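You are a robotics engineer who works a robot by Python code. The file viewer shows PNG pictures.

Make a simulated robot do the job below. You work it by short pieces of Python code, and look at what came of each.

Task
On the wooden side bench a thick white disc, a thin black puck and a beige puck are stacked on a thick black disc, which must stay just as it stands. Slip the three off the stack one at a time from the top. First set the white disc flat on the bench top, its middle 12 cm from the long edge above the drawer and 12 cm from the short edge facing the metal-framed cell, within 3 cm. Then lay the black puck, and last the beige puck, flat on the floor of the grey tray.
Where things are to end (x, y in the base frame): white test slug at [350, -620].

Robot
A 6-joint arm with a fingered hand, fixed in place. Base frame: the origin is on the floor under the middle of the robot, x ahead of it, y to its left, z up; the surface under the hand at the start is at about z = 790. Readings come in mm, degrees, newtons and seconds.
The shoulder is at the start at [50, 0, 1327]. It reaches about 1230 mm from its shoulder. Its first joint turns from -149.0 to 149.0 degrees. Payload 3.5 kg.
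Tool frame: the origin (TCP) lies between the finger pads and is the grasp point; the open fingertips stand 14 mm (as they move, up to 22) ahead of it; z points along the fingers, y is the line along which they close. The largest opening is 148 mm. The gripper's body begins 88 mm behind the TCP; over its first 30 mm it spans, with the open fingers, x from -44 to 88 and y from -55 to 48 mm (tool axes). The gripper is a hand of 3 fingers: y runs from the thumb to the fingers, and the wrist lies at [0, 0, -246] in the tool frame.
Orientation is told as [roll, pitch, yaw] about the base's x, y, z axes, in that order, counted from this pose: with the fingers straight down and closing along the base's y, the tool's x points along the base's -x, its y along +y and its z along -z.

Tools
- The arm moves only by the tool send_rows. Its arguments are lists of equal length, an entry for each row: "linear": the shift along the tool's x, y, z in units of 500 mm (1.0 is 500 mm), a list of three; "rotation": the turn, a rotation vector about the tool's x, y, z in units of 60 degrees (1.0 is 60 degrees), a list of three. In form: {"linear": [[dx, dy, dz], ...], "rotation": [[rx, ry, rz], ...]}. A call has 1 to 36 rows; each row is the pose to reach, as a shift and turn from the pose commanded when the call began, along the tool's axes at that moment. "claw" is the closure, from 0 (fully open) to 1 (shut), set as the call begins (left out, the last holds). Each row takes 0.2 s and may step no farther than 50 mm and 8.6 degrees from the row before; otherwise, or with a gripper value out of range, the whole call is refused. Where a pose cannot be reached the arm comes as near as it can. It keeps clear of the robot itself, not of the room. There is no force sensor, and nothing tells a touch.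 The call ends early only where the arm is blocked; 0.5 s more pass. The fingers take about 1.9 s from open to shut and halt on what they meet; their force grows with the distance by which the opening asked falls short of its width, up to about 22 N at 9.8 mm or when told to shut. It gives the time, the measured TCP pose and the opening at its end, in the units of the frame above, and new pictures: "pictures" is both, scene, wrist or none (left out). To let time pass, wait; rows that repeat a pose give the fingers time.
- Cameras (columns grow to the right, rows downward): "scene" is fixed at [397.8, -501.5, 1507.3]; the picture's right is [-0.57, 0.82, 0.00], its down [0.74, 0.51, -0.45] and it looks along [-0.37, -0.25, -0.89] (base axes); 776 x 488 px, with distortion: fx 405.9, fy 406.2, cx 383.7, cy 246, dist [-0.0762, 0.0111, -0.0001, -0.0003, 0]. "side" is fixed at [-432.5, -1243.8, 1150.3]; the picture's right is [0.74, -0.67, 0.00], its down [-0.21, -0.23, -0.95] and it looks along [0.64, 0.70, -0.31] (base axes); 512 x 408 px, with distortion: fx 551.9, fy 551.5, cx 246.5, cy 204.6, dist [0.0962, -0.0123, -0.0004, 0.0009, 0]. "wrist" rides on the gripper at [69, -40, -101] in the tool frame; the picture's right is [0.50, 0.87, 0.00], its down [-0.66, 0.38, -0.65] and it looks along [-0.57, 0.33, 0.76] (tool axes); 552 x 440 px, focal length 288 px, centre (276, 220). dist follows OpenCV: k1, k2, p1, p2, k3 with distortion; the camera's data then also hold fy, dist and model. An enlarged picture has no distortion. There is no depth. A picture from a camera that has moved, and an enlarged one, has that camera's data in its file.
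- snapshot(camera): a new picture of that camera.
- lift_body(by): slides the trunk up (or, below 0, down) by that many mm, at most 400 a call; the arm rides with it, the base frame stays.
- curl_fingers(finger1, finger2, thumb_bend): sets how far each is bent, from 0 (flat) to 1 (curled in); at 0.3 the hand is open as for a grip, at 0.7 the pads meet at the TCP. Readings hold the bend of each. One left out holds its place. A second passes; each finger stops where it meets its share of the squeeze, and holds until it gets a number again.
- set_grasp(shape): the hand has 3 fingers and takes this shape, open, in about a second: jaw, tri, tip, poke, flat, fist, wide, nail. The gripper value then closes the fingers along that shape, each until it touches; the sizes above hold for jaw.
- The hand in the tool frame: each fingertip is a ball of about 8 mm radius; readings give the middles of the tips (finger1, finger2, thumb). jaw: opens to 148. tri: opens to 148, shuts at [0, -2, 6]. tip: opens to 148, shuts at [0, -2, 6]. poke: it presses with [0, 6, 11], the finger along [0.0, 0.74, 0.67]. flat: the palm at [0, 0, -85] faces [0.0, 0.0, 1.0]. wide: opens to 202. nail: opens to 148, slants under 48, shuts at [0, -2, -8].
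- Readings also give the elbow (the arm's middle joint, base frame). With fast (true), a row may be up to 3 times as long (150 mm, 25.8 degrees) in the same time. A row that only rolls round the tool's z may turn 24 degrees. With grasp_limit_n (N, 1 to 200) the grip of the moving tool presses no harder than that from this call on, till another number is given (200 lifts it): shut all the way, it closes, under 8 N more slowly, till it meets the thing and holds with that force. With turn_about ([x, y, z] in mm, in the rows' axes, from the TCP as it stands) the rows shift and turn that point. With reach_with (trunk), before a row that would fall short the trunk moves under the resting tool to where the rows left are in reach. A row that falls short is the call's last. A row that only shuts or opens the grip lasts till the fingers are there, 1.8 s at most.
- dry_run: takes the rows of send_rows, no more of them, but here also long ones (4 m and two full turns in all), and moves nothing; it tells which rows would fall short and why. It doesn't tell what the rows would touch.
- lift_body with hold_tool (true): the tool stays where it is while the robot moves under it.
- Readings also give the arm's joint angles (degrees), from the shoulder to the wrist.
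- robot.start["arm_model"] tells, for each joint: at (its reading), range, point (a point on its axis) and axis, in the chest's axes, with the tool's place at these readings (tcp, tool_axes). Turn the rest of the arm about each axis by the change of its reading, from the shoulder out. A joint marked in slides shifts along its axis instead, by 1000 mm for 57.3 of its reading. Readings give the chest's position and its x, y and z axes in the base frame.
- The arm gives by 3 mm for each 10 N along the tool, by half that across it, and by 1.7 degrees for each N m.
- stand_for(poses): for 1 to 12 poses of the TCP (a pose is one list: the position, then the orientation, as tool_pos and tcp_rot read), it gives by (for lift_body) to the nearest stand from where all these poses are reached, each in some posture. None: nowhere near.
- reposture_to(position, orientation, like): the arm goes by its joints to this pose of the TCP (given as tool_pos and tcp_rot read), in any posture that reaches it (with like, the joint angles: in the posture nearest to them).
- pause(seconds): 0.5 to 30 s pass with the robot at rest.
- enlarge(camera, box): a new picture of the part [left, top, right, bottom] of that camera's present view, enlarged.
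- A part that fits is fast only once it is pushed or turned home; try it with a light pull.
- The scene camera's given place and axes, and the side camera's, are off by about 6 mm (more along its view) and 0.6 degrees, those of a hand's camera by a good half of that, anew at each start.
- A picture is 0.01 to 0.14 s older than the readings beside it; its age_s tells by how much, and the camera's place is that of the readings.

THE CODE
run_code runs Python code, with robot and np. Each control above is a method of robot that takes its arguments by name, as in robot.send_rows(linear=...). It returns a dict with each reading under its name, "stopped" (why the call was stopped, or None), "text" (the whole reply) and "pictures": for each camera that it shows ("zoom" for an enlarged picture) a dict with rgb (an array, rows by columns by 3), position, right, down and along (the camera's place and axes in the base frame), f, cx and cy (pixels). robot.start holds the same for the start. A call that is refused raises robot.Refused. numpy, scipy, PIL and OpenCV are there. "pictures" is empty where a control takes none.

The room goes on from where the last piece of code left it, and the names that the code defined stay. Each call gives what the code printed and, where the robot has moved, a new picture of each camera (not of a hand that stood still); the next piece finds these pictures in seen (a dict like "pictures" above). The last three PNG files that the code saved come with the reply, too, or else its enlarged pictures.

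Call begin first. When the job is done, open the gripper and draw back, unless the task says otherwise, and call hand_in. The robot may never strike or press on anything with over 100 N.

Request:
begin()

```text
The code runs in /workdir/runs/start0.
time_s: 0.0
tool_pos: [-42.5, -587.8, 1080.7]
tcp_rot: [0.0, 0.0, 0.0]
width: 147.8
shape: jaw
bend: [0.3, 0.3, 0.3]
fingertips: [[71.4, 41.3, 5.5], [-71.5, 40.4, 6.3], [0.0, -81.8, 5.7]]
joint angles: [99.0, 0.0, 4.4, 4.4, 0.0, -90.0, 171.1]
elbow: [-28.4, -486.1, 1324.2]
trunk travel left (down, up): [-842.0, 128.0]
chest position: [0.8, 0.4, 1327.1]
chest axes: [[1.0, -0.0004, 0.0001], [0.0004, 1.0, 0.0], [-0.0001, 0.0, 1.0]]
at 0 s; pictures: scene, wrist, side
```

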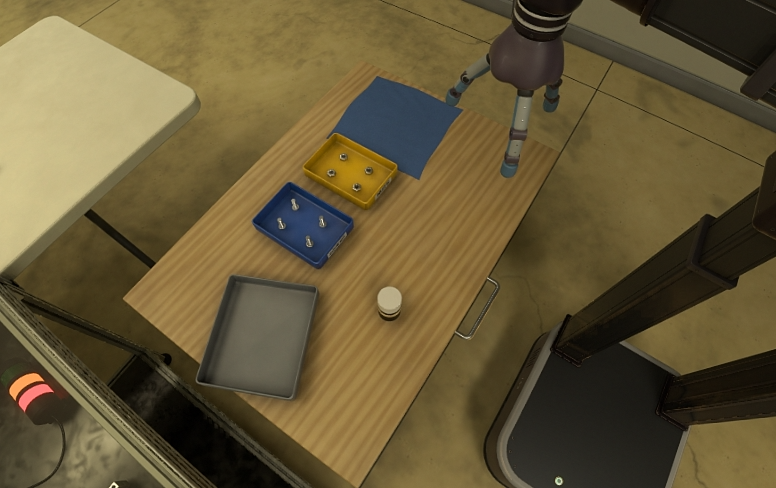

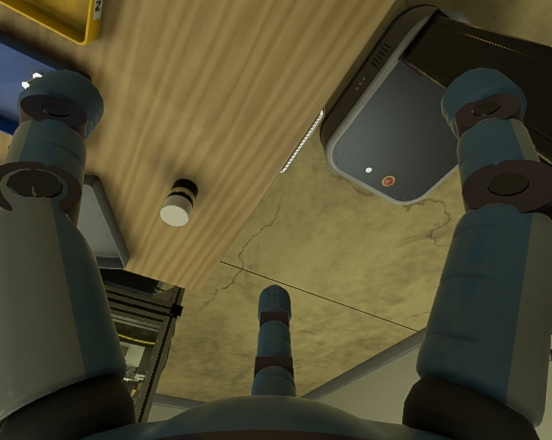

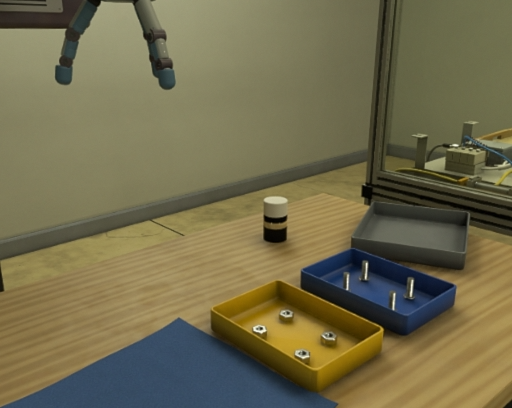

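```python
print(robot.start.keys())
print(robot.start['arm_model'])
for k,v in robot.start['pictures'].items():
    print(k, {a:b for a,b in v.items() if a!='rgb'})
z1=robot.enlarge(camera='side', box=[240,180,310,255])
z2=robot.enlarge(camera='scene', box=[355,270,425,335])
z3=robot.enlarge(camera='wrist', box=[140,165,220,240])
for z in (z1,z2,z3):
    print({a:(b if a!='rgb' else b.shape) for a,b in z['pictures']['zoom'].items()})
```

```text
dict_keys(['stopped', 'text', 'time_s', 'tool_pos', 'tcp_rot', 'width', 'shape', 'bend', 'fingertips', 'joint angles', 'elbow', 'trunk travel left (down, up)', 'chest position', 'chest axes', 'pictures', 'arm_model'])
{'at': [98.97, 0.0, 4.43, 4.43, 0.0, -89.98, 171.05], 'range': [[-147.0, 147.0], [0.0, 0.0], [0.0, 16.0], [0.0, 16.0], [-164.0, 164.0], [-115.0, 115.0], [-172.0, 172.0]], 'point': [[50.1, 0.1, -109.9], [50.1, 0.1, 0.1], [-11.8, -392.5, 0.1], [-27.0, -488.7, 0.1], [-27.0, -488.7, 0.1], [-42.6, -587.5, 0.1], [-42.6, -587.5, -64.9]], 'axis': [[-0.0001, 0.0, -1.0], [0.0, 0.0, 0.0], [-0.1559, -0.9878, 0.0001], [-0.1559, -0.9878, 0.0001], [-0.1559, -0.9878, 0.0001], [-0.9878, 0.1559, 0.0], [0.0, -0.0003, -1.0]], 'slides': [False, False, True, True, False, False, False], 'tcp': [-42.6, -587.6, -245.6], 'tool_axes': [[-1.0, 0.0003, 0.0], [0.0003, 1.0, -0.0003], [0.0, -0.0003, -1.0]]}
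scene {'position': array([ 397.8, -501.5, 1507.3]), 'right': array([-0.5684,  0.8228,  0.    ]), 'down': array([ 0.7354,  0.508 , -0.4485]), 'along': array([-0.369 , -0.2549, -0.8938]), 'f': 405.9, 'cx': 383.7, 'cy': 246.0, 'fy': 406.2, 'dist': array([-0.0762,  0.0111, -0.0001, -0.0003,  0.    ]), 'model': 'radial', 'age_s': 0.093}
wrist {'position': array([-112.7, -626.7, 1182.8]), 'right': array([-4.995e-01,  8.663e-01,  4.000e-04]), 'down': array([0.6558, 0.3777, 0.6536]), 'along': array([ 0.5661,  0.3268, -0.7569]), 'f': 287.5, 'cx': 276.0, 'cy': 220.0, 'age_s': 0.073}
side {'position': array([ -432.5, -1243.8,  1150.3]), 'right': array([ 0.7403, -0.6723,  0.    ]), 'down': array([-0.2095, -0.2307, -0.9502]), 'along': array([ 0.6388,  0.7035, -0.3116]), 'f': 551.9, 'cx': 246.5, 'cy': 204.6, 'fy': 551.5, 'dist': array([ 0.0962, -0.0123, -0.0004,  0.0009,  0.    ]), 'model': 'radial', 'age_s': 0.092}
{'position': array([ -432.5, -1243.8,  1150.3]), 'right': array([ 0.7403, -0.6723,  0.    ]), 'down': array([-0.2095, -0.2307, -0.9502]), 'along': array([ 0.6388,  0.7035, -0.3116]), 'f': 3013.2, 'cx': 100.6, 'cy': 134.2, 'age_s': 0.092, 'rgb': (410, 512, 3)}
{'position': array([ 397.8, -501.5, 1507.3]), 'right': array([-0.5684,  0.8228,  0.    ]), 'down': array([ 0.7354,  0.508 , -0.4485]), 'along': array([-0.369 , -0.2549, -0.8938]), 'f': 3029.7, 'cx': 340.8, 'cy': -179.3, 'age_s': 0.093, 'rgb': (487, 776, 3)}
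{'position': array([-112.7, -626.7, 1182.8]), 'right': array([-4.995e-01,  8.663e-01,  4.000e-04]), 'down': array([0.6558, 0.3777, 0.6536]), 'along': array([ 0.5661,  0.3268, -0.7569]), 'f': 1686.9, 'cx': 839.2, 'cy': 322.7, 'age_s': 0.073, 'rgb': (440, 552, 3)}
at 0 s; pictures: 002_zoom.png, 003_zoom.png, 004_zoom.png
```

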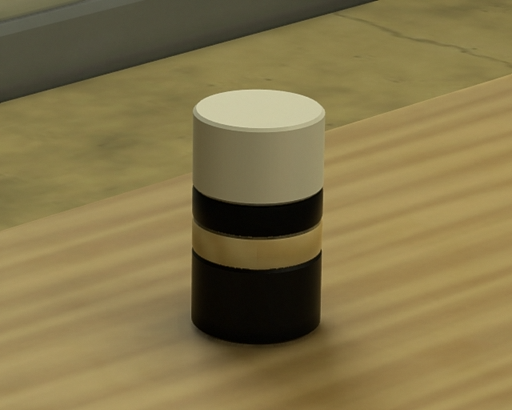

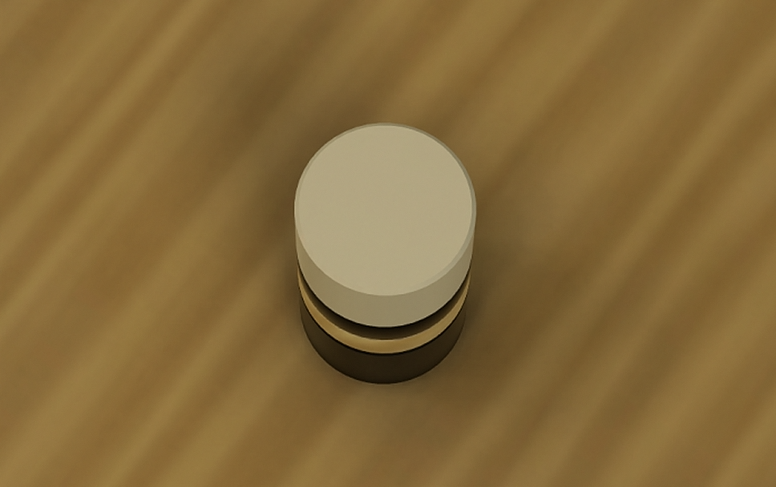

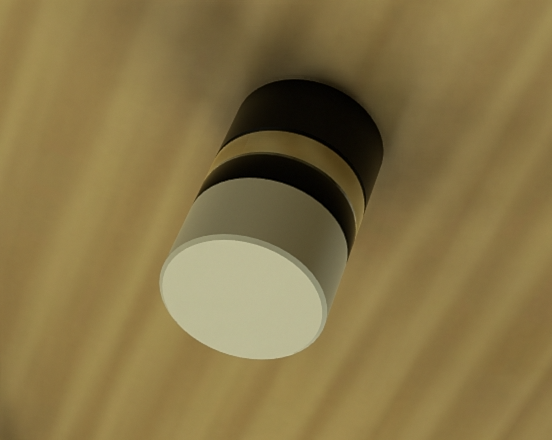

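```python
import cv2
from scipy.spatial.transform import Rotation as Rot
from PIL import Image, ImageDraw
def ray(c,u,v):
    fy=c.get('fy',c['f'])
    x=(u-c['cx'])/c['f']; y=(v-c['cy'])/fy
    if 'dist' in c:
        K=np.array([[c['f'],0,c['cx']],[0,fy,c['cy']],[0,0,1.]])
        x,y=cv2.undistortPoints(np.array([[[u,v]]],float),K,np.array(c['dist'],float))[0,0]
    d=np.array(c['along'])+x*np.array(c['right'])+y*np.array(c['down'])
    return np.array(c['position'],float),d/np.linalg.norm(d)
def onz(c,u,v,z):
    o,d=ray(c,u,v); return o+d*(z-o[2])/d[2]
def proj(c,P):
    P=np.atleast_2d(P)-np.array(c['position'])
    X=np.stack([P@c['right'],P@c['down'],P@c['along']],1)
    fy=c.get('fy',c['f'])
    K=np.array([[c['f'],0,c['cx']],[0,fy,c['cy']],[0,0,1.]])
    return cv2.projectPoints(X,np.zeros(3),np.zeros(3),K,np.array(c.get('dist',np.zeros(5)),float))[0][:,0]
def tri(rays):
    A=np.zeros((3,3));b=np.zeros(3)
    for o,d in rays:
        M=np.eye(3)-np.outer(d,d);A+=M;b+=M@o
    p=np.linalg.solve(A,b)
    return p,[np.linalg.norm(np.cross(p-o,d)) for o,d in rays]
Z1,Z2,Z3=[z['pictures']['zoom'] for z in (z1,z2,z3)]
r=[ray(Z1,259.5,109),ray(Z2,385.5,208),ray(Z3,243.5,298)]
print(tri(r),tri(r[:2]),tri(r[1:]),tri([r[0],r[2]]))
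S=robot.start['pictures']
for nm,uv in dict(c1=(123,298),c2=(357,487),c3=(559,153),c4=(366,65)).items():
    print(nm,onz(S['scene'],*uv,790))
for uv in [(231,276),(319,286),(295,399),(196,382)]:
    print('tray',onz(S['scene'],*uv,825))
p=tri(r)[0]
for Z,w in ((Z1,133),(Z2,182)):
    print(w/Z['f']*((p-Z['position'])@Z['along']))
```

```text
(array([ 201.5664295 , -620.30016986,  862.21468871]), [np.float64(5.018508951706184), np.float64(4.347419814681921), np.float64(5.627283334447914)]) (array([ 204.8309266 , -619.37894353,  866.1897404 ]), [np.float64(2.778884287674678), np.float64(2.7788842876745354)]) (array([ 202.75344956, -621.90252061,  853.39081727]), [np.float64(1.8447637205018135), np.float64(1.8447637205018599)]) (array([ 194.35943808, -621.81268451,  866.6714937 ]), [np.float64(3.80143409340515), np.float64(3.8014340934053314)])
c1 [  477.14737631 -1053.58037858   790.        ]
c2 [ 470.25385421 -501.86589604  790.        ]
c3 [-320.81862495 -511.76285113  790.        ]
c4 [ -304.65270659 -1042.537922     790.        ]
tray [ 325.7725424  -891.39347902  825.        ]
tray [ 248.28985851 -746.05159563  825.        ]
tray [ 422.17091297 -657.23382873  825.        ]
tray [ 497.34114541 -807.88875481  825.        ]
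41.20127199390127
40.80505250456234
at 0 s; pictures: none, as the robot has not moved
```

```python
R0=np.diag([-1.,1,-1])
def Rof(rpy): return Rot.from_euler('xyz',rpy,degrees=True).as_matrix()@R0
state={'last':robot.start}
def upd(r):
    state['last']=r
    if r.get('stopped'): print('STOPPED',r['stopped'])
    return r
def show(r=None):
    r=r or state['last']
    print('t',r['time_s'],'pos',r['tool_pos'],'rot',r['tcp_rot'],'w',r['width'],'bend',r['bend'],'tips',r['fingertips'],'q',r['joint angles'])
def plan(pos,rpy=None,step=30,astep=7,hold=0):
    L=state['last'];p0=np.array(L['tool_pos']);Rc=Rof(L['tcp_rot'])
    d=Rc.T@(np.array(pos,float)-p0)
    rv=np.zeros(3) if rpy is None else Rot.from_matrix(Rc.T@Rof(rpy)).as_rotvec(degrees=True)
    n=int(max(1,np.ceil(np.linalg.norm(d)/step),np.ceil(np.linalg.norm(rv)/astep)))
    assert n+hold<=36,n
    s=[(i+1)/n for i in range(n)]+[1]*hold
    return dict(linear=[(d*t/500).tolist() for t in s],rotation=[(rv*t/60).tolist() for t in s])
def move(pos,rpy=None,step=30,astep=7,hold=0,**k):
    r=upd(robot.send_rows(**plan(pos,rpy,step,astep,hold),**k));show(r);return r
def grip(c,n=1,**k):
    r=upd(robot.send_rows(linear=[[0,0,0]]*n,rotation=[[0,0,0]]*n,claw=c,**k));show(r);return r
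def tipsw(r=None):
    r=r or state['last']
    return np.array(r['tool_pos'])+np.array(r['fingertips'])@Rof(r['tcp_rot']).T
pl=plan([-42.5,-600,1080],[0,0,135])
print(robot.dry_run(**pl)['text'])
r=move([-42.5,-600,1080],[0,0,135])
print(robot.dry_run(**plan([200,-620,1000],[0,0,135]))['text'])
r=move([200,-620,1000],[0,0,135])
print(r['text'])
```

```text
every row is in reach
fingertips at the last pose, as now bent (base frame): [[-22.0, -679.0, 1075.0], [-122.0, -579.0, 1075.0], [15.0, -542.0, 1075.0]]
t 4.8 pos [-44.0, -598.9, 1080.9] rot [0.2, -0.1, 134.9] w 147.8 bend [0.3, 0.3, 0.3] tips [[71.4, 41.3, 5.5], [-71.5, 40.4, 6.3], [0.0, -81.8, 5.7]] q [98.8, 0.0, 4.8, 4.8, -0.1, -89.9, 36.3]
would fall short: row 1, 2, 3, 4, 5, 6, 7, 8, 9 (row 1: the arm can't take that pose from this posture; short by 28.0 mm and 0.0 degrees; no clear posture reaches the last pose from here; with reach_with the robot looks for a place from which the rows are in reach)
fingertips at the last pose, as now bent (base frame): [[223.0, -700.0, 995.0], [122.0, -599.0, 995.0], [260.0, -562.0, 995.0]]
t 5.2 pos [-42.7, -600.7, 1082.2] rot [0.2, -0.1, 134.9] w 147.8 bend [0.3, 0.3, 0.3] tips [[71.4, 41.3, 5.5], [-71.5, 40.4, 6.3], [0.0, -81.8, 5.7]] q [98.7, 0.0, 4.8, 4.8, -0.1, -89.9, 36.5]
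time_s: 5.2
tool_pos: [-42.7, -600.7, 1082.2]
tcp_rot: [0.2, -0.1, 134.9]
width: 147.8
shape: jaw
bend: [0.3, 0.3, 0.3]
fingertips: [[71.4, 41.3, 5.5], [-71.5, 40.4, 6.3], [0.0, -81.8, 5.7]]
joint angles: [98.7, 0.0, 4.8, 4.8, -0.1, -89.9, 36.5]
elbow: [-25.4, -501.9, 1325.5]
out of reach, approached as far as the arm can: row 1 (row 1: the arm can't take that pose from this posture; short by 28.0 mm and 0.0 degrees)
joints allow a turn about the tool's z of: [130.0, -200.0]
trunk travel left (down, up): [-842.0, 128.0]
chest position: [0.9, 0.4, 1327.1]
chest axes: [[1.0, 0.0, 0.0], [0.0, 1.0, 0.0001], [0.0, -0.0001, 1.0]]
at 5 s; pictures: scene, wrist, side
```

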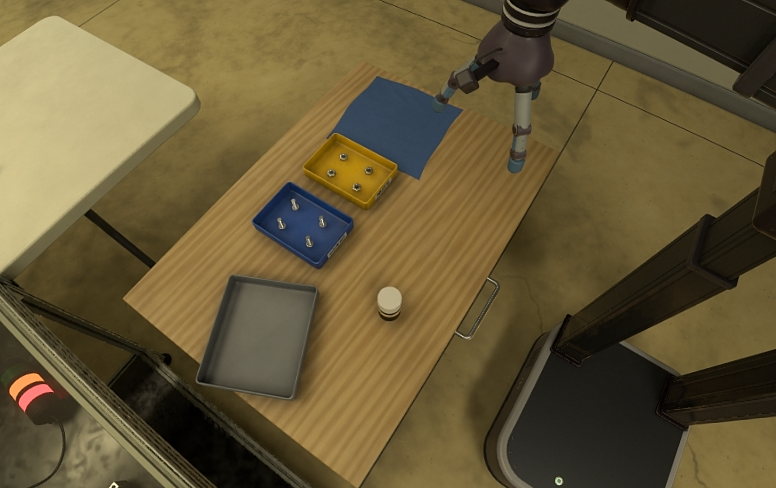

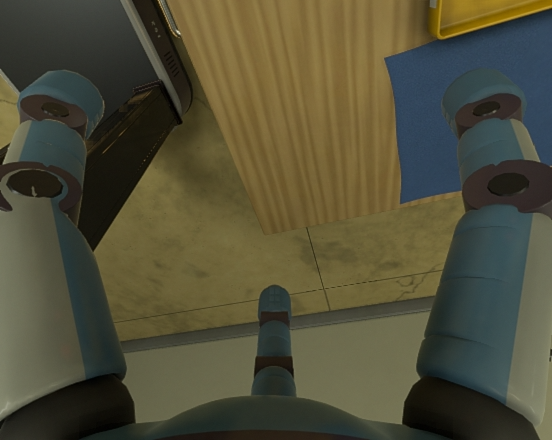

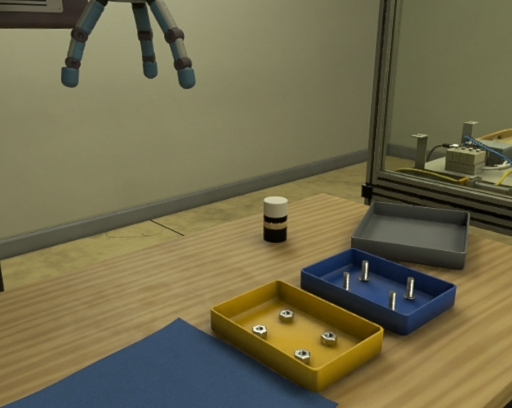

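```python
p=np.array(state['last']['tool_pos'])
for d in ([243,-20,0],[0,0,-10],[0,0,-30],[0,0,-80],[0,0,20],[30,0,0],[0,-30,0]):
    print(d,robot.dry_run(**plan(p+d,None,step=30))['text'].split('\n')[0])
print(robot.stand_for(poses=[[200,-620,1000,0,0,135]])['text'])
print(robot.stand_for(poses=[[200,-620,850,0,0,135]])['text'])
```

```text
[243, -20, 0] every row is in reach
[0, 0, -10] would fall short: row 1 (row 1: the arm can't take that pose from this posture; short by 9.0 mm and 0.0 degrees; no clear posture reaches the last pose from here; with reach_with the robot looks for a place from which the rows are in reach)
[0, 0, -30] would fall short: row 1, 2 (row 1: the arm can't take that pose from this posture; short by 14.0 mm and 0.0 degrees; no clear posture reaches the last pose from here; with reach_with the robot looks for a place from which the rows are in reach)
[0, 0, -80] would fall short: row 1, 2, 3 (row 1: the arm can't take that pose from this posture; short by 26.0 mm and 0.0 degrees; no clear posture reaches the last pose from here; with reach_with the robot looks for a place from which the rows are in reach)
[0, 0, 20] would fall short: row 1 (row 1: the arm can't take that pose from this posture; short by 21.0 mm and 0.0 degrees; no clear posture reaches the last pose from here; with reach_with the robot looks for a place from which the rows are in reach)
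[30, 0, 0] every row is in reach
[0, -30, 0] every row is in reach
by: None
by: None
at 5 s; pictures: scene, wrist, side
```

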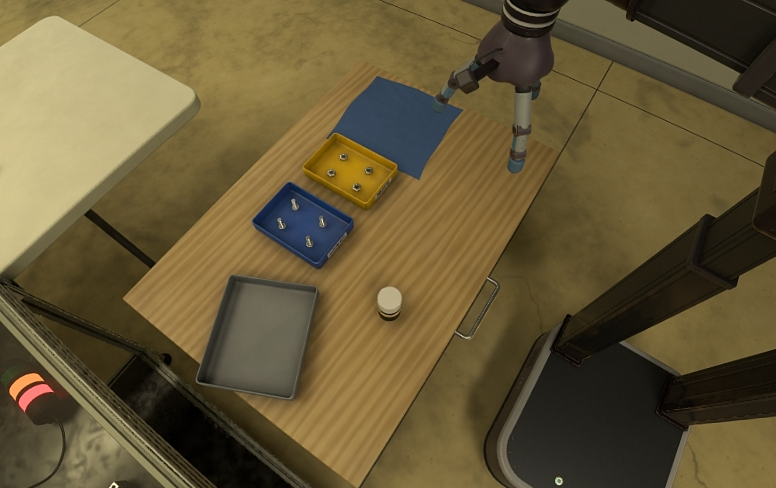

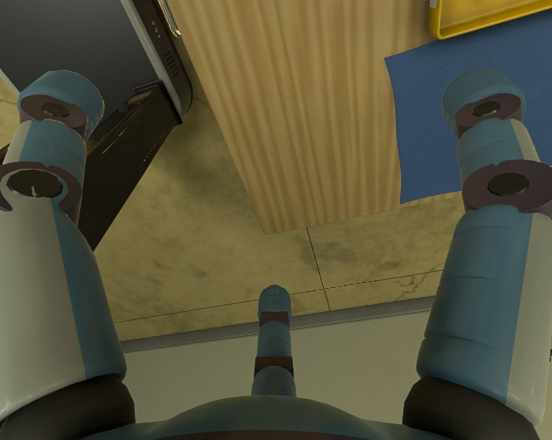

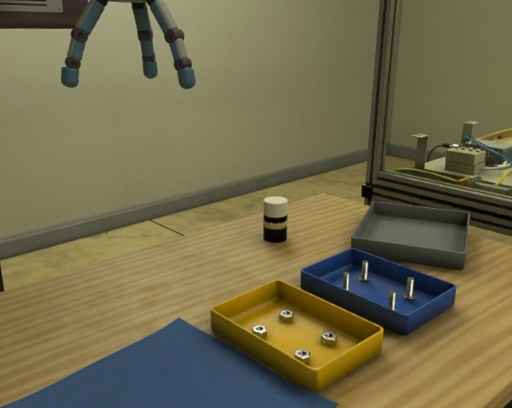

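```python
def hplan(dx,dy,dyaw=0,step=30,astep=7,hold=0,smooth=True):
    L=state['last'];Rc=Rof([0,0,L['tcp_rot'][2]])
    d=Rc.T@np.array([dx,dy,0.]);rv=Rc.T@np.array([0,0,dyaw*1.])
    n=int(max(1,np.ceil(np.linalg.norm(d)/step),np.ceil(abs(dyaw)/astep)))
    if smooth and n>1:
        n=min(36-hold,int(np.ceil(n*1.5)))
        s=[(1-np.cos(np.pi*(i+1)/n))/2 for i in range(n)]
    else: s=[(i+1)/n for i in range(n)]
    s+= [1]*hold
    return dict(linear=[(d*t/500).tolist() for t in s],rotation=[(rv*t/60).tolist() for t in s])
def hrel(dx,dy,dyaw=0,step=30,astep=7,hold=0,**k):
    r=upd(robot.send_rows(**hplan(dx,dy,dyaw,step,astep,hold),**k));show(r)
    if 'out of reach' in r['text']: print(r['text'])
    return r
def hto(x,y,yaw=None,**k):
    L=state['last'];return hrel(x-L['tool_pos'][0],y-L['tool_pos'][1],0 if yaw is None else (yaw-L['tcp_rot'][2]+180)%360-180,**k)
def lift(by):
    r=upd(robot.lift_body(by=float(by)));show(r);print('   chest',r['chest position'],r['trunk travel left (down, up)']);return r
hto(200,-620,135)
r=lift(-140)
print(r['text'])
```

```text
t 8.5 pos [200.1, -621.6, 1081.0] rot [0.2, -0.1, 134.8] w 147.8 bend [0.3, 0.3, 0.3] tips [[71.4, 41.3, 5.5], [-71.5, 40.4, 6.3], [0.0, -81.8, 5.7]] q [76.4, 0.0, 5.7, 5.7, -0.1, -89.9, 58.8]
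t 10.5 pos [198.5, -623.0, 941.1] rot [0.2, -0.1, 134.8] w 147.8 bend [0.3, 0.3, 0.3] tips [[71.4, 41.3, 5.5], [-71.5, 40.4, 6.3], [0.0, -81.8, 5.7]] q [76.4, 0.0, 5.7, 5.7, -0.1, -89.9, 58.7]
   chest [-0.3, -0.8, 1185.8] [-702.0, 268.0]
time_s: 10.5
tool_pos: [198.5, -623.0, 941.1]
tcp_rot: [0.2, -0.1, 134.8]
width: 147.8
shape: jaw
bend: [0.3, 0.3, 0.3]
fingertips: [[71.4, 41.3, 5.5], [-71.5, 40.4, 6.3], [0.0, -81.8, 5.7]]
joint angles: [76.4, 0.0, 5.7, 5.7, -0.1, -89.9, 58.7]
elbow: [174.7, -525.2, 1187.3]
trunk travel left (down, up): [-702.0, 268.0]
chest position: [-0.3, -0.8, 1185.8]
chest axes: [[1.0, 0.0, 0.0001], [0.0, 1.0, 0.0001], [-0.0001, -0.0001, 1.0]]
at 11 s; pictures: scene, wrist, side
```

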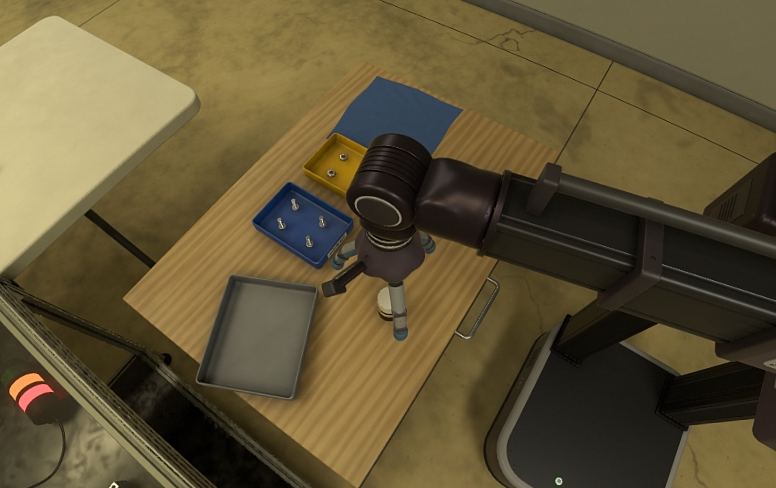

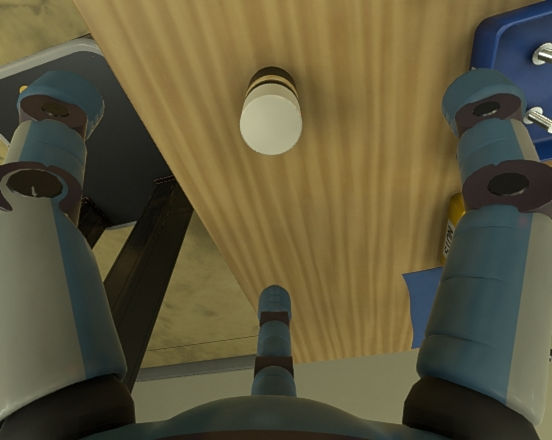

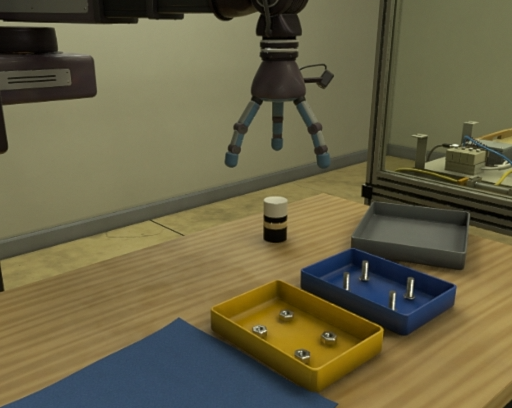

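```python
def zoom(cam,box):
    return robot.enlarge(camera=cam,box=box)['pictures']['zoom']
views=[]
def grab(box=[210,55,340,165]):
    z=zoom('wrist',box);views.append((z,state['last']));return z
grab()
hrel(0,0,90);grab()
hrel(0,0,90);grab()
hrel(0,0,-180);
hrel(0,0,-90);grab()
hrel(0,0,90);grab()
im=np.vstack([np.hstack([v[0]['rgb'] for v in views[:2]]),np.hstack([v[0]['rgb'] for v in views[2:4]])])
Image.fromarray(im).save('a.png')
for z,L in views: print(z['position'],z['f'],z['cx'],z['cy'],z['rgb'].shape)
```

```text
t 14.9 pos [199.3, -621.4, 942.1] rot [0.3, 0.1, -134.9] w 147.8 bend [0.3, 0.3, 0.3] tips [[71.4, 41.3, 5.5], [-71.5, 40.4, 6.3], [0.0, -81.8, 5.7]] q [76.5, 0.0, 5.7, 5.7, 0.2, -89.9, -31.6]
t 19.1 pos [199.2, -621.9, 942.1] rot [0.3, -0.1, -45.0] w 147.8 bend [0.3, 0.3, 0.3] tips [[71.4, 41.3, 5.5], [-71.5, 40.4, 6.3], [0.0, -81.8, 5.7]] q [76.5, 0.0, 5.7, 5.7, 0.2, -90.1, -121.6]
t 26.6 pos [199.3, -621.6, 942.1] rot [0.0, -0.1, 135.3] w 147.8 bend [0.3, 0.3, 0.3] tips [[71.4, 41.3, 5.5], [-71.5, 40.4, 6.3], [0.0, -81.8, 5.7]] q [76.4, 0.0, 5.7, 5.7, 0.0, -90.0, 58.2]
t 30.9 pos [199.2, -621.7, 942.1] rot [-0.1, -0.1, 45.2] w 147.8 bend [0.3, 0.3, 0.3] tips [[71.4, 41.3, 5.5], [-71.5, 40.4, 6.3], [0.0, -81.8, 5.7]] q [76.5, 0.0, 5.7, 5.7, 0.2, -90.0, 148.3]
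t 35.2 pos [199.7, -622.0, 941.8] rot [0.0, -0.2, 135.1] w 147.8 bend [0.3, 0.3, 0.3] tips [[71.4, 41.3, 5.5], [-71.5, 40.4, 6.3], [0.0, -81.8, 5.7]] q [76.4, 0.0, 5.8, 5.8, -0.1, -90.2, 58.6]
[ 275.9 -642.8 1042.3] 1150.2 280.0 660.0 (440, 552, 3)
[ 219.4 -544.8 1041.9] 1150.2 280.0 660.0 (440, 552, 3)
[ 122.1 -601.5 1042.2] 1150.2 280.0 660.0 (440, 552, 3)
[ 178.1 -699.  1042.4] 1150.2 280.0 660.0 (440, 552, 3)
[ 277.1 -642.4 1041.2] 1150.2 280.0 660.0 (440, 552, 3)
at 35 s; pictures: scene, wrist, side, a.png
```

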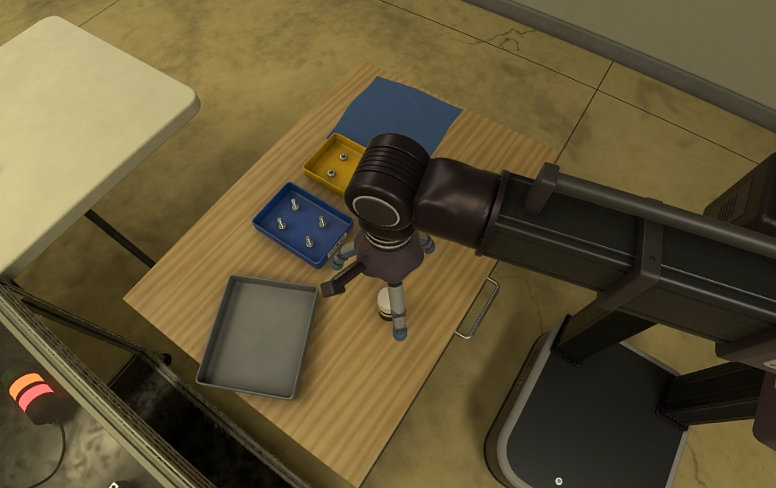

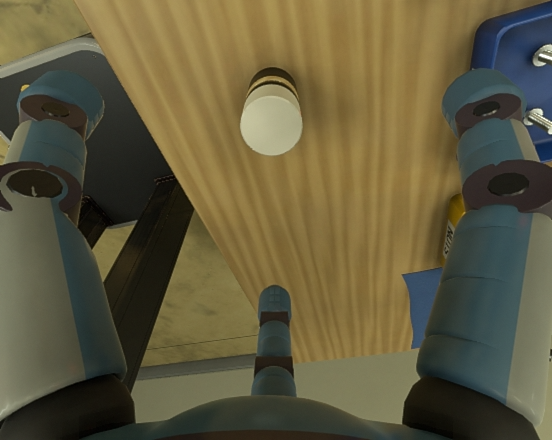

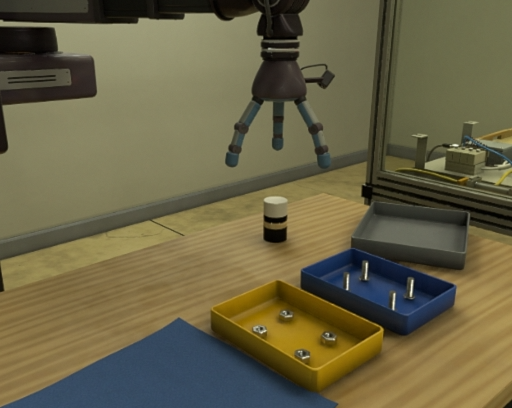

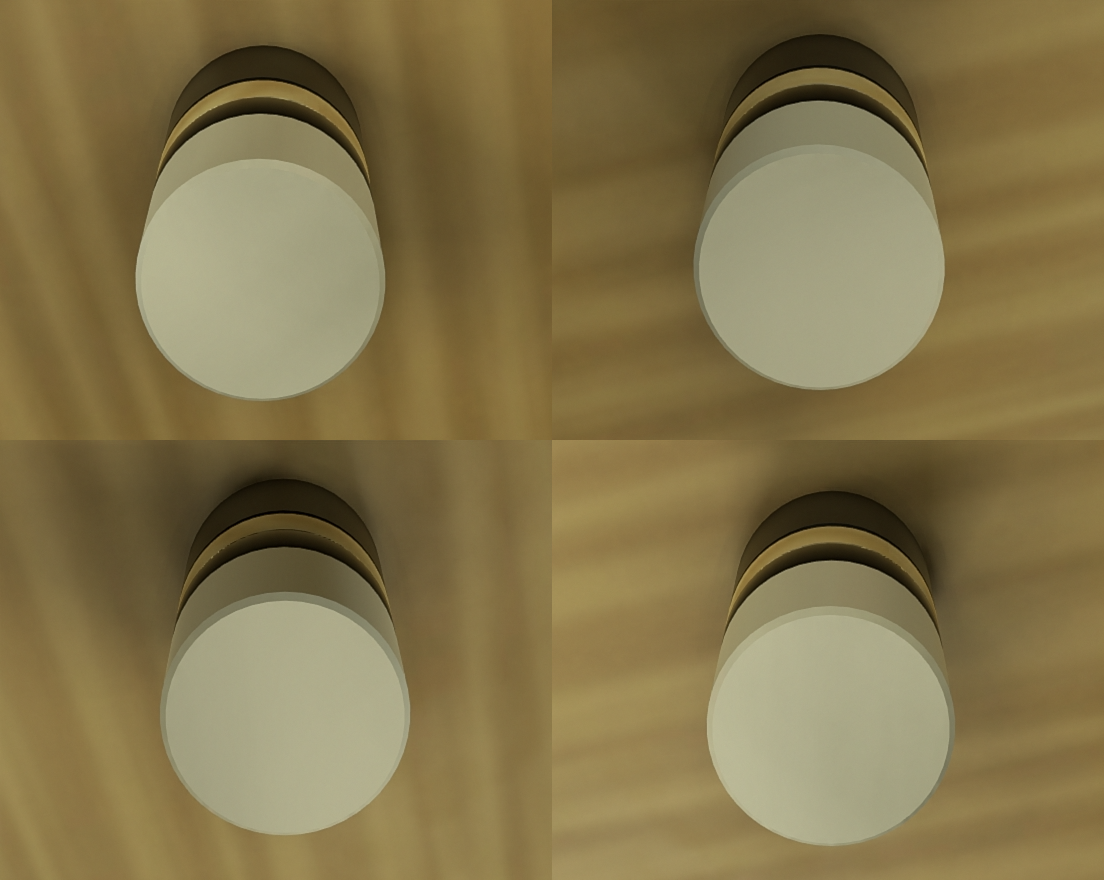

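```python
cs=[(260.3,279.5),(267,267),(285,273),(279,285.5)]
rs=[ray(v[0],*c) for v,c in zip(views,cs)]
print(tri(rs))
for (z,L),c in zip(views,cs):
    print(onz(z,*c,860),onz(z,272.8,276.3,860),onz(z,*c,860)-onz(z,272.8,276.3,860))
# near-edge rows: top(outer), white bottom, black bottom, beige bottom, base bottom
rows=[(159,114,97,78.5,45.5),(144.5,101,84,66.5,34),(152,107,89.5,72,39),(166,121,103,84.5,51)]
C=tri(rs)[0]
for (z,L),rw,c in zip(views,rows,cs):
    dist=(C-z['position'])@z['along'];print('dia',249.5*dist/z['f'])
    out=[]
    for v in rw:
        o,d=ray(z,c[0],v)
        # hit with cylinder r=20
        a=d[:2]@d[:2];oc=o[:2]-C[:2];b=oc@d[:2];cc=oc@oc-20**2
        t=(-b-np.sqrt(b*b-a*cc))/a;out.append(round((o+t*d)[2],1))
    print(out)
zs=zoom('side',[220,120,340,250])
```

```text
(array([ 199.15669644, -619.76097744,  849.49389524]), [np.float64(0.6284429612985267), np.float64(1.048182525993508), np.float64(0.48248558273142816), np.float64(0.7628797893044442)])
[ 203.51820519 -620.45001678  860.        ] [ 203.4975855  -622.55683006  860.        ] [0.02061969 2.10681328 0.        ]
[ 199.3072076  -615.40278635  860.        ] [ 199.80756171 -617.13202919  860.        ] [-0.5003541   1.72924284  0.        ]
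[ 195.2634591  -619.13283286  860.        ] [ 195.27953792 -621.1904429   860.        ] [-0.01607882  2.05761005  0.        ]
[ 198.51705933 -624.6104584   860.        ] [ 199.09892488 -626.36196757  860.        ] [-0.58186554  1.75150917  0.        ]
dia 42.99647679925149
[np.float64(849.6), np.float64(825.0), np.float64(814.4), np.float64(801.9), np.float64(776.5)]
dia 42.592425433196205
[np.float64(849.7), np.float64(825.5), np.float64(814.6), np.float64(802.5), np.float64(777.0)]
dia 42.810231214739964
[np.float64(851.1), np.float64(826.8), np.float64(815.9), np.float64(804.2), np.float64(779.0)]
dia 43.255052495642744
[np.float64(848.3), np.float64(824.0), np.float64(812.9), np.float64(800.5), np.float64(775.0)]
at 35 s; pictures: 034_zoom.png
```

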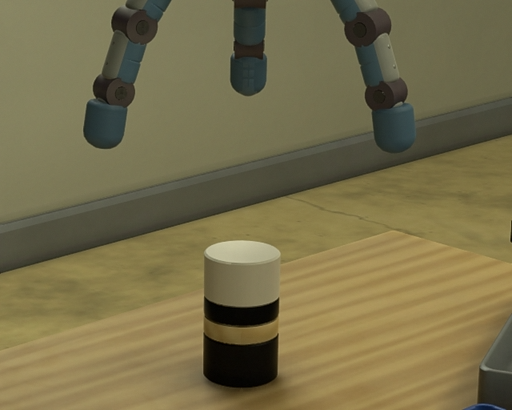

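```python
ims=[]
for sh in ('jaw','tip','nail'):
    r=upd(robot.set_grasp(shape=sh));show(r)
    for c in (0.5,0.65,0.73):
        grip(c)
    z=zoom('side',[240,110,320,180]);ims.append(z['rgb'])
    z=zoom('wrist',[150,100,400,300]);ims.append(cv2.resize(z['rgb'],(512,410)))
Image.fromarray(np.vstack([np.hstack(ims[0::2]),np.hstack(ims[1::2])])).save('a.png')
```

```text
t 36.1 pos [199.7, -622.0, 941.8] rot [0.0, -0.2, 135.0] w 147.8 bend [0.3, 0.3, 0.3] tips [[71.4, 41.3, 5.5], [-71.5, 40.4, 6.3], [0.0, -81.8, 5.7]] q [76.4, 0.0, 5.8, 5.8, -0.1, -90.2, 58.6]
t 38.3 pos [199.7, -622.0, 941.8] rot [0.0, -0.2, 135.0] w 74.2 bend [0.5, 0.5, 0.5] tips [[39.1, 21.9, 5.7], [-38.1, 21.9, 5.8], [0.0, -44.8, 6.3]] q [76.4, 0.0, 5.8, 5.8, -0.1, -90.2, 58.6]
t 39.7 pos [199.7, -622.0, 941.8] rot [0.0, -0.2, 135.0] w 51.8 bend [0.56, 0.57, 0.56] tips [[29.5, 16.3, 5.4], [-29.0, 16.5, 5.4], [0.2, -34.2, 6.0]] q [76.4, 0.0, 5.8, 5.8, -0.1, -90.2, 58.6]
t 40.7 pos [199.7, -622.0, 941.8] rot [0.0, -0.2, 135.0] w 39.3 bend [0.61, 0.61, 0.6] tips [[21.2, 13.3, 3.3], [-21.0, 12.1, 4.2], [0.2, -24.7, 5.4]] q [76.4, 0.0, 5.8, 5.8, -0.1, -90.2, 58.6]
t 41.6 pos [199.7, -622.0, 941.8] rot [0.0, -0.2, 135.0] w 137.5 bend [0.31, 0.31, 0.33] tips [[69.6, 40.5, 5.7], [-70.4, 40.2, 5.5], [0.2, -81.7, 5.9]] q [76.4, 0.0, 5.8, 5.8, -0.1, -90.2, 58.6]
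t 43.7 pos [199.7, -622.0, 941.8] rot [0.0, -0.2, 135.0] w 70.5 bend [0.52, 0.52, 0.5] tips [[35.0, 20.6, 5.5], [-34.9, 20.0, 6.2], [0.6, -43.4, 5.2]] q [76.4, 0.0, 5.8, 5.8, -0.1, -90.2, 58.6]
t 44.8 pos [199.7, -622.0, 941.8] rot [0.0, -0.2, 135.0] w 52.6 bend [0.56, 0.56, 0.56] tips [[30.6, 17.1, 5.6], [-30.0, 17.1, 5.9], [-0.5, -33.1, 6.4]] q [76.4, 0.0, 5.8, 5.8, -0.1, -90.2, 58.6]
t 45.9 pos [199.7, -622.0, 941.8] rot [0.0, -0.2, 135.0] w 40.5 bend [0.6, 0.6, 0.59] tips [[23.9, 14.7, 6.3], [-22.7, 13.1, 5.0], [-0.4, -27.8, 5.8]] q [76.4, 0.0, 5.8, 5.8, -0.1, -90.2, 58.6]
t 46.8 pos [199.7, -622.0, 941.8] rot [0.0, -0.2, 135.0] w 138.8 bend [0.31, 0.31, 0.32] tips [[70.2, 39.8, 6.8], [-69.9, 40.3, 6.7], [-0.8, -81.5, 5.9]] q [76.4, 0.0, 5.8, 5.8, -0.1, -90.2, 58.6]
t 48.9 pos [199.7, -622.0, 941.8] rot [0.0, -0.2, 135.0] w 73.9 bend [0.5, 0.5, 0.49] tips [[38.2, 21.6, 5.6], [-38.2, 22.4, 5.9], [0.3, -45.3, 5.6]] q [76.4, 0.0, 5.8, 5.8, -0.1, -90.2, 58.6]
t 50.2 pos [199.7, -622.0, 941.8] rot [0.0, -0.2, 135.0] w 51.7 bend [0.59, 0.59, 0.48] tips [[29.0, 16.4, -5.2], [-28.9, 17.2, -5.8], [-0.2, -34.0, -5.4]] q [76.4, 0.0, 5.8, 5.8, -0.1, -90.2, 58.6]
t 51.4 pos [199.7, -622.0, 941.8] rot [0.0, -0.2, 135.0] w 40.2 bend [0.63, 0.64, 0.52] tips [[24.1, 13.4, -8.6], [-23.6, 13.2, -7.7], [-0.8, -28.3, -7.4]] q [76.4, 0.0, 5.8, 5.8, -0.1, -90.2, 58.6]
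at 51 s; pictures: scene, wrist, side, a.png
```

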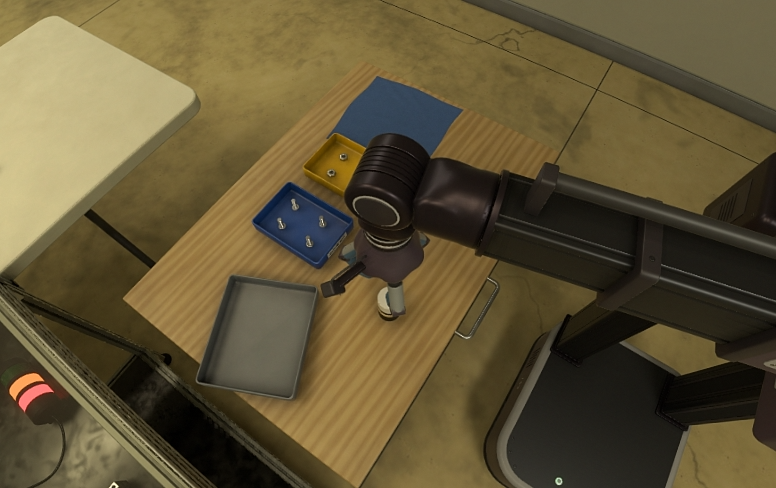

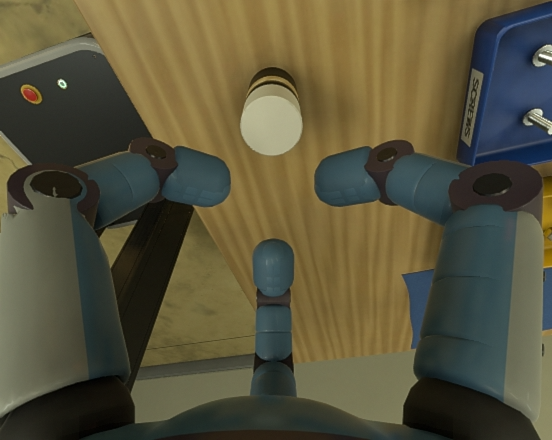

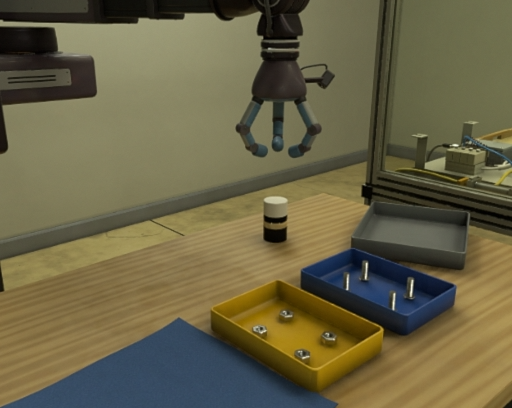

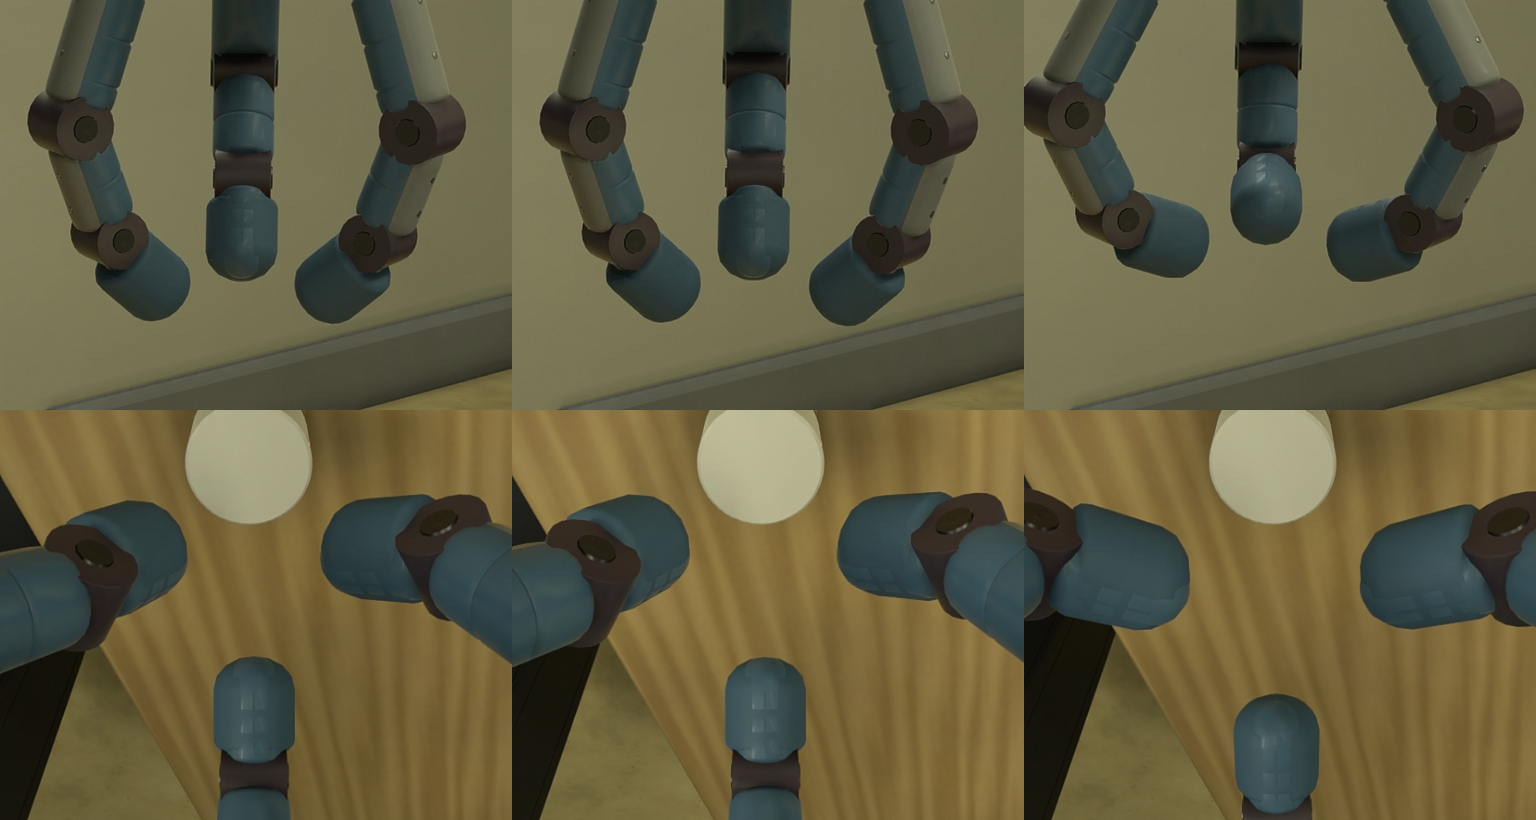

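```python
r=upd(robot.set_grasp(shape='tip'));show(r)
grip(0.55,n=3)
hrel(-0.3,1.9,30,hold=2)
lift(-62)
a=zoom('side',[235,165,320,245]);b=zoom('wrist',[130,60,420,300])
Image.fromarray(np.hstack([cv2.resize(a['rgb'],(768,615)),cv2.resize(b['rgb'],(768,615))])).save('a.png')
```

```text
t 52.3 pos [199.7, -622.1, 941.8] rot [0.0, -0.2, 135.0] w 141.5 bend [0.32, 0.32, 0.32] tips [[68.4, 39.1, 7.6], [-67.6, 38.8, 7.4], [-0.5, -80.0, 6.3]] q [76.4, 0.0, 5.8, 5.8, -0.1, -90.2, 58.6]
t 54.7 pos [199.7, -622.0, 941.8] rot [0.0, -0.2, 135.0] w 66.9 bend [0.53, 0.52, 0.52] tips [[35.1, 19.7, 6.1], [-35.0, 19.9, 6.8], [-0.4, -40.9, 5.9]] q [76.4, 0.0, 5.8, 5.8, -0.1, -90.2, 58.6]
t 56.8 pos [199.7, -620.5, 941.4] rot [0.0, -0.2, 165.0] w 67.0 bend [0.52, 0.52, 0.52] tips [[35.1, 19.7, 6.1], [-36.7, 19.5, 6.4], [-0.4, -40.9, 5.9]] q [76.3, 0.0, 5.7, 5.7, -0.2, -90.1, 28.7]
t 58.0 pos [199.6, -619.8, 879.0] rot [0.0, -0.2, 165.0] w 67.0 bend [0.52, 0.52, 0.52] tips [[35.1, 19.7, 6.1], [-36.7, 19.5, 6.4], [-0.4, -40.9, 5.9]] q [76.3, 0.0, 5.7, 5.7, -0.1, -90.1, 28.7]
   chest [-0.2, -0.0, 1124.5] [-640.0, 330.0]
at 58 s; pictures: scene, wrist, side, a.png
```

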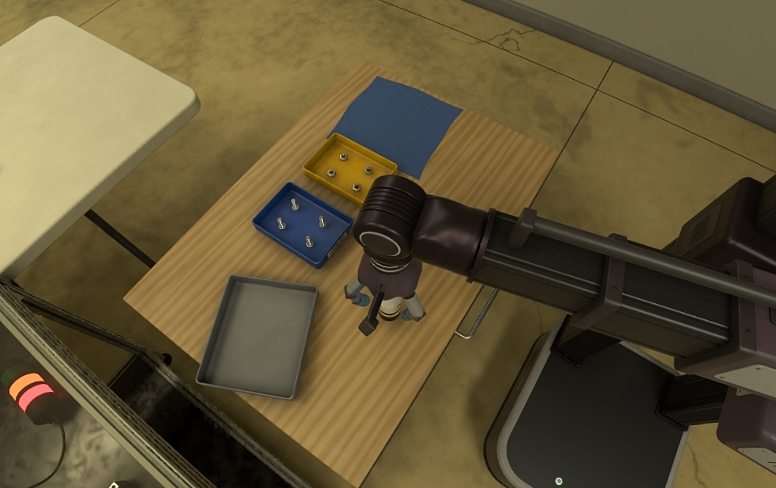

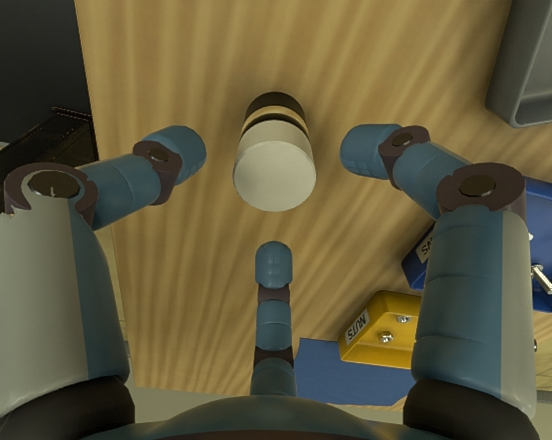

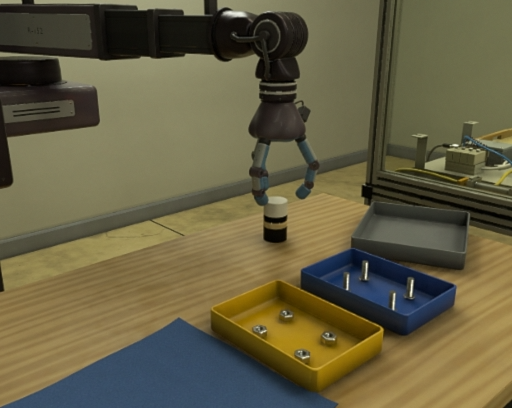

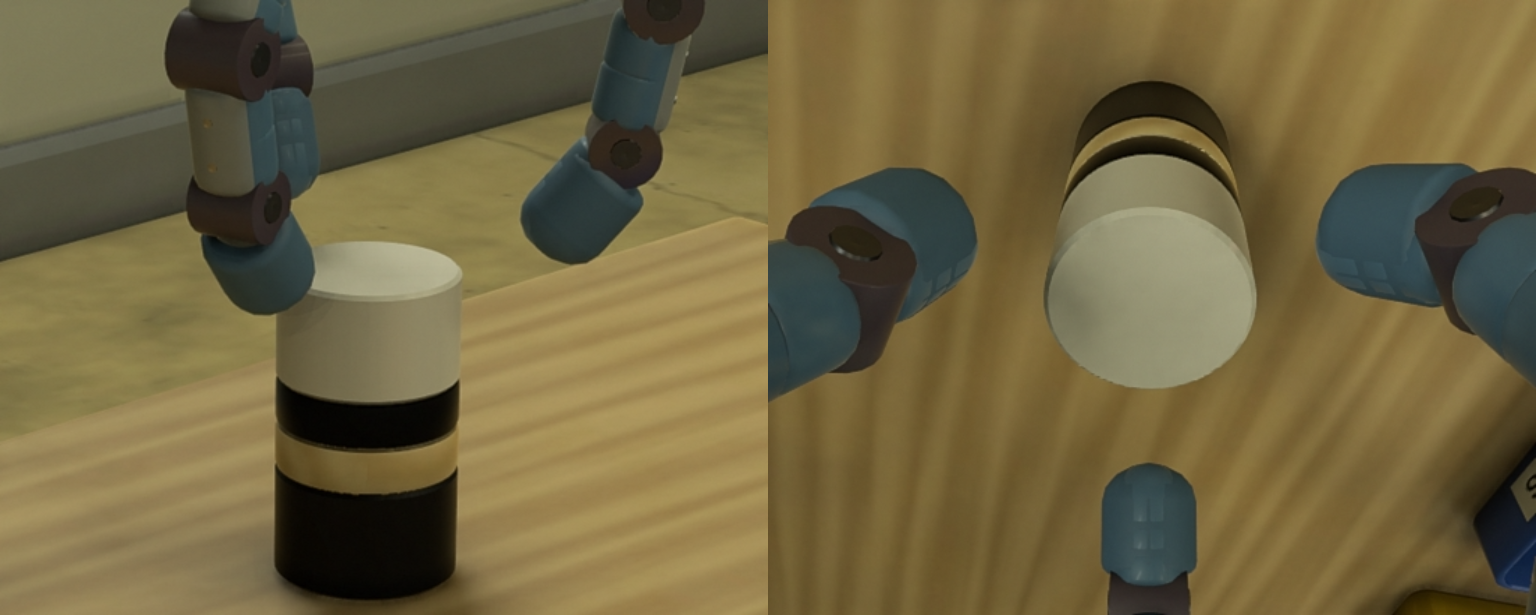

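```python
def look(sb=[235,180,320,250],wb=[160,90,390,275],name='a.png'):
    a=zoom('side',sb);b=zoom('wrist',wb)
    Image.fromarray(np.hstack([cv2.resize(a['rgb'],(768,615),interpolation=cv2.INTER_CUBIC),cv2.resize(b['rgb'],(768,615),interpolation=cv2.INTER_CUBIC)])).save(name)
    return a,b
lift(-22)
grip(0.66,n=4)
a,b=look()
```

```text
t 58.8 pos [200.9, -619.0, 858.4] rot [0.0, -0.2, 165.0] w 67.0 bend [0.52, 0.52, 0.52] tips [[35.1, 19.7, 6.1], [-36.7, 19.5, 6.4], [-0.4, -40.9, 5.9]] q [76.3, 0.0, 5.7, 5.7, -0.2, -90.1, 28.7]
   chest [-0.4, -0.3, 1102.4] [-618.0, 352.0]
t 60.4 pos [200.9, -619.0, 858.8] rot [0.0, -0.2, 165.0] w 49.8 bend [0.56, 0.57, 0.56] tips [[29.1, 16.3, 5.9], [-28.2, 15.9, 5.5], [0.0, -33.4, 5.4]] q [76.3, 0.0, 5.7, 5.7, -0.2, -90.1, 28.7]
at 60 s; pictures: scene, wrist, side, a.png
```

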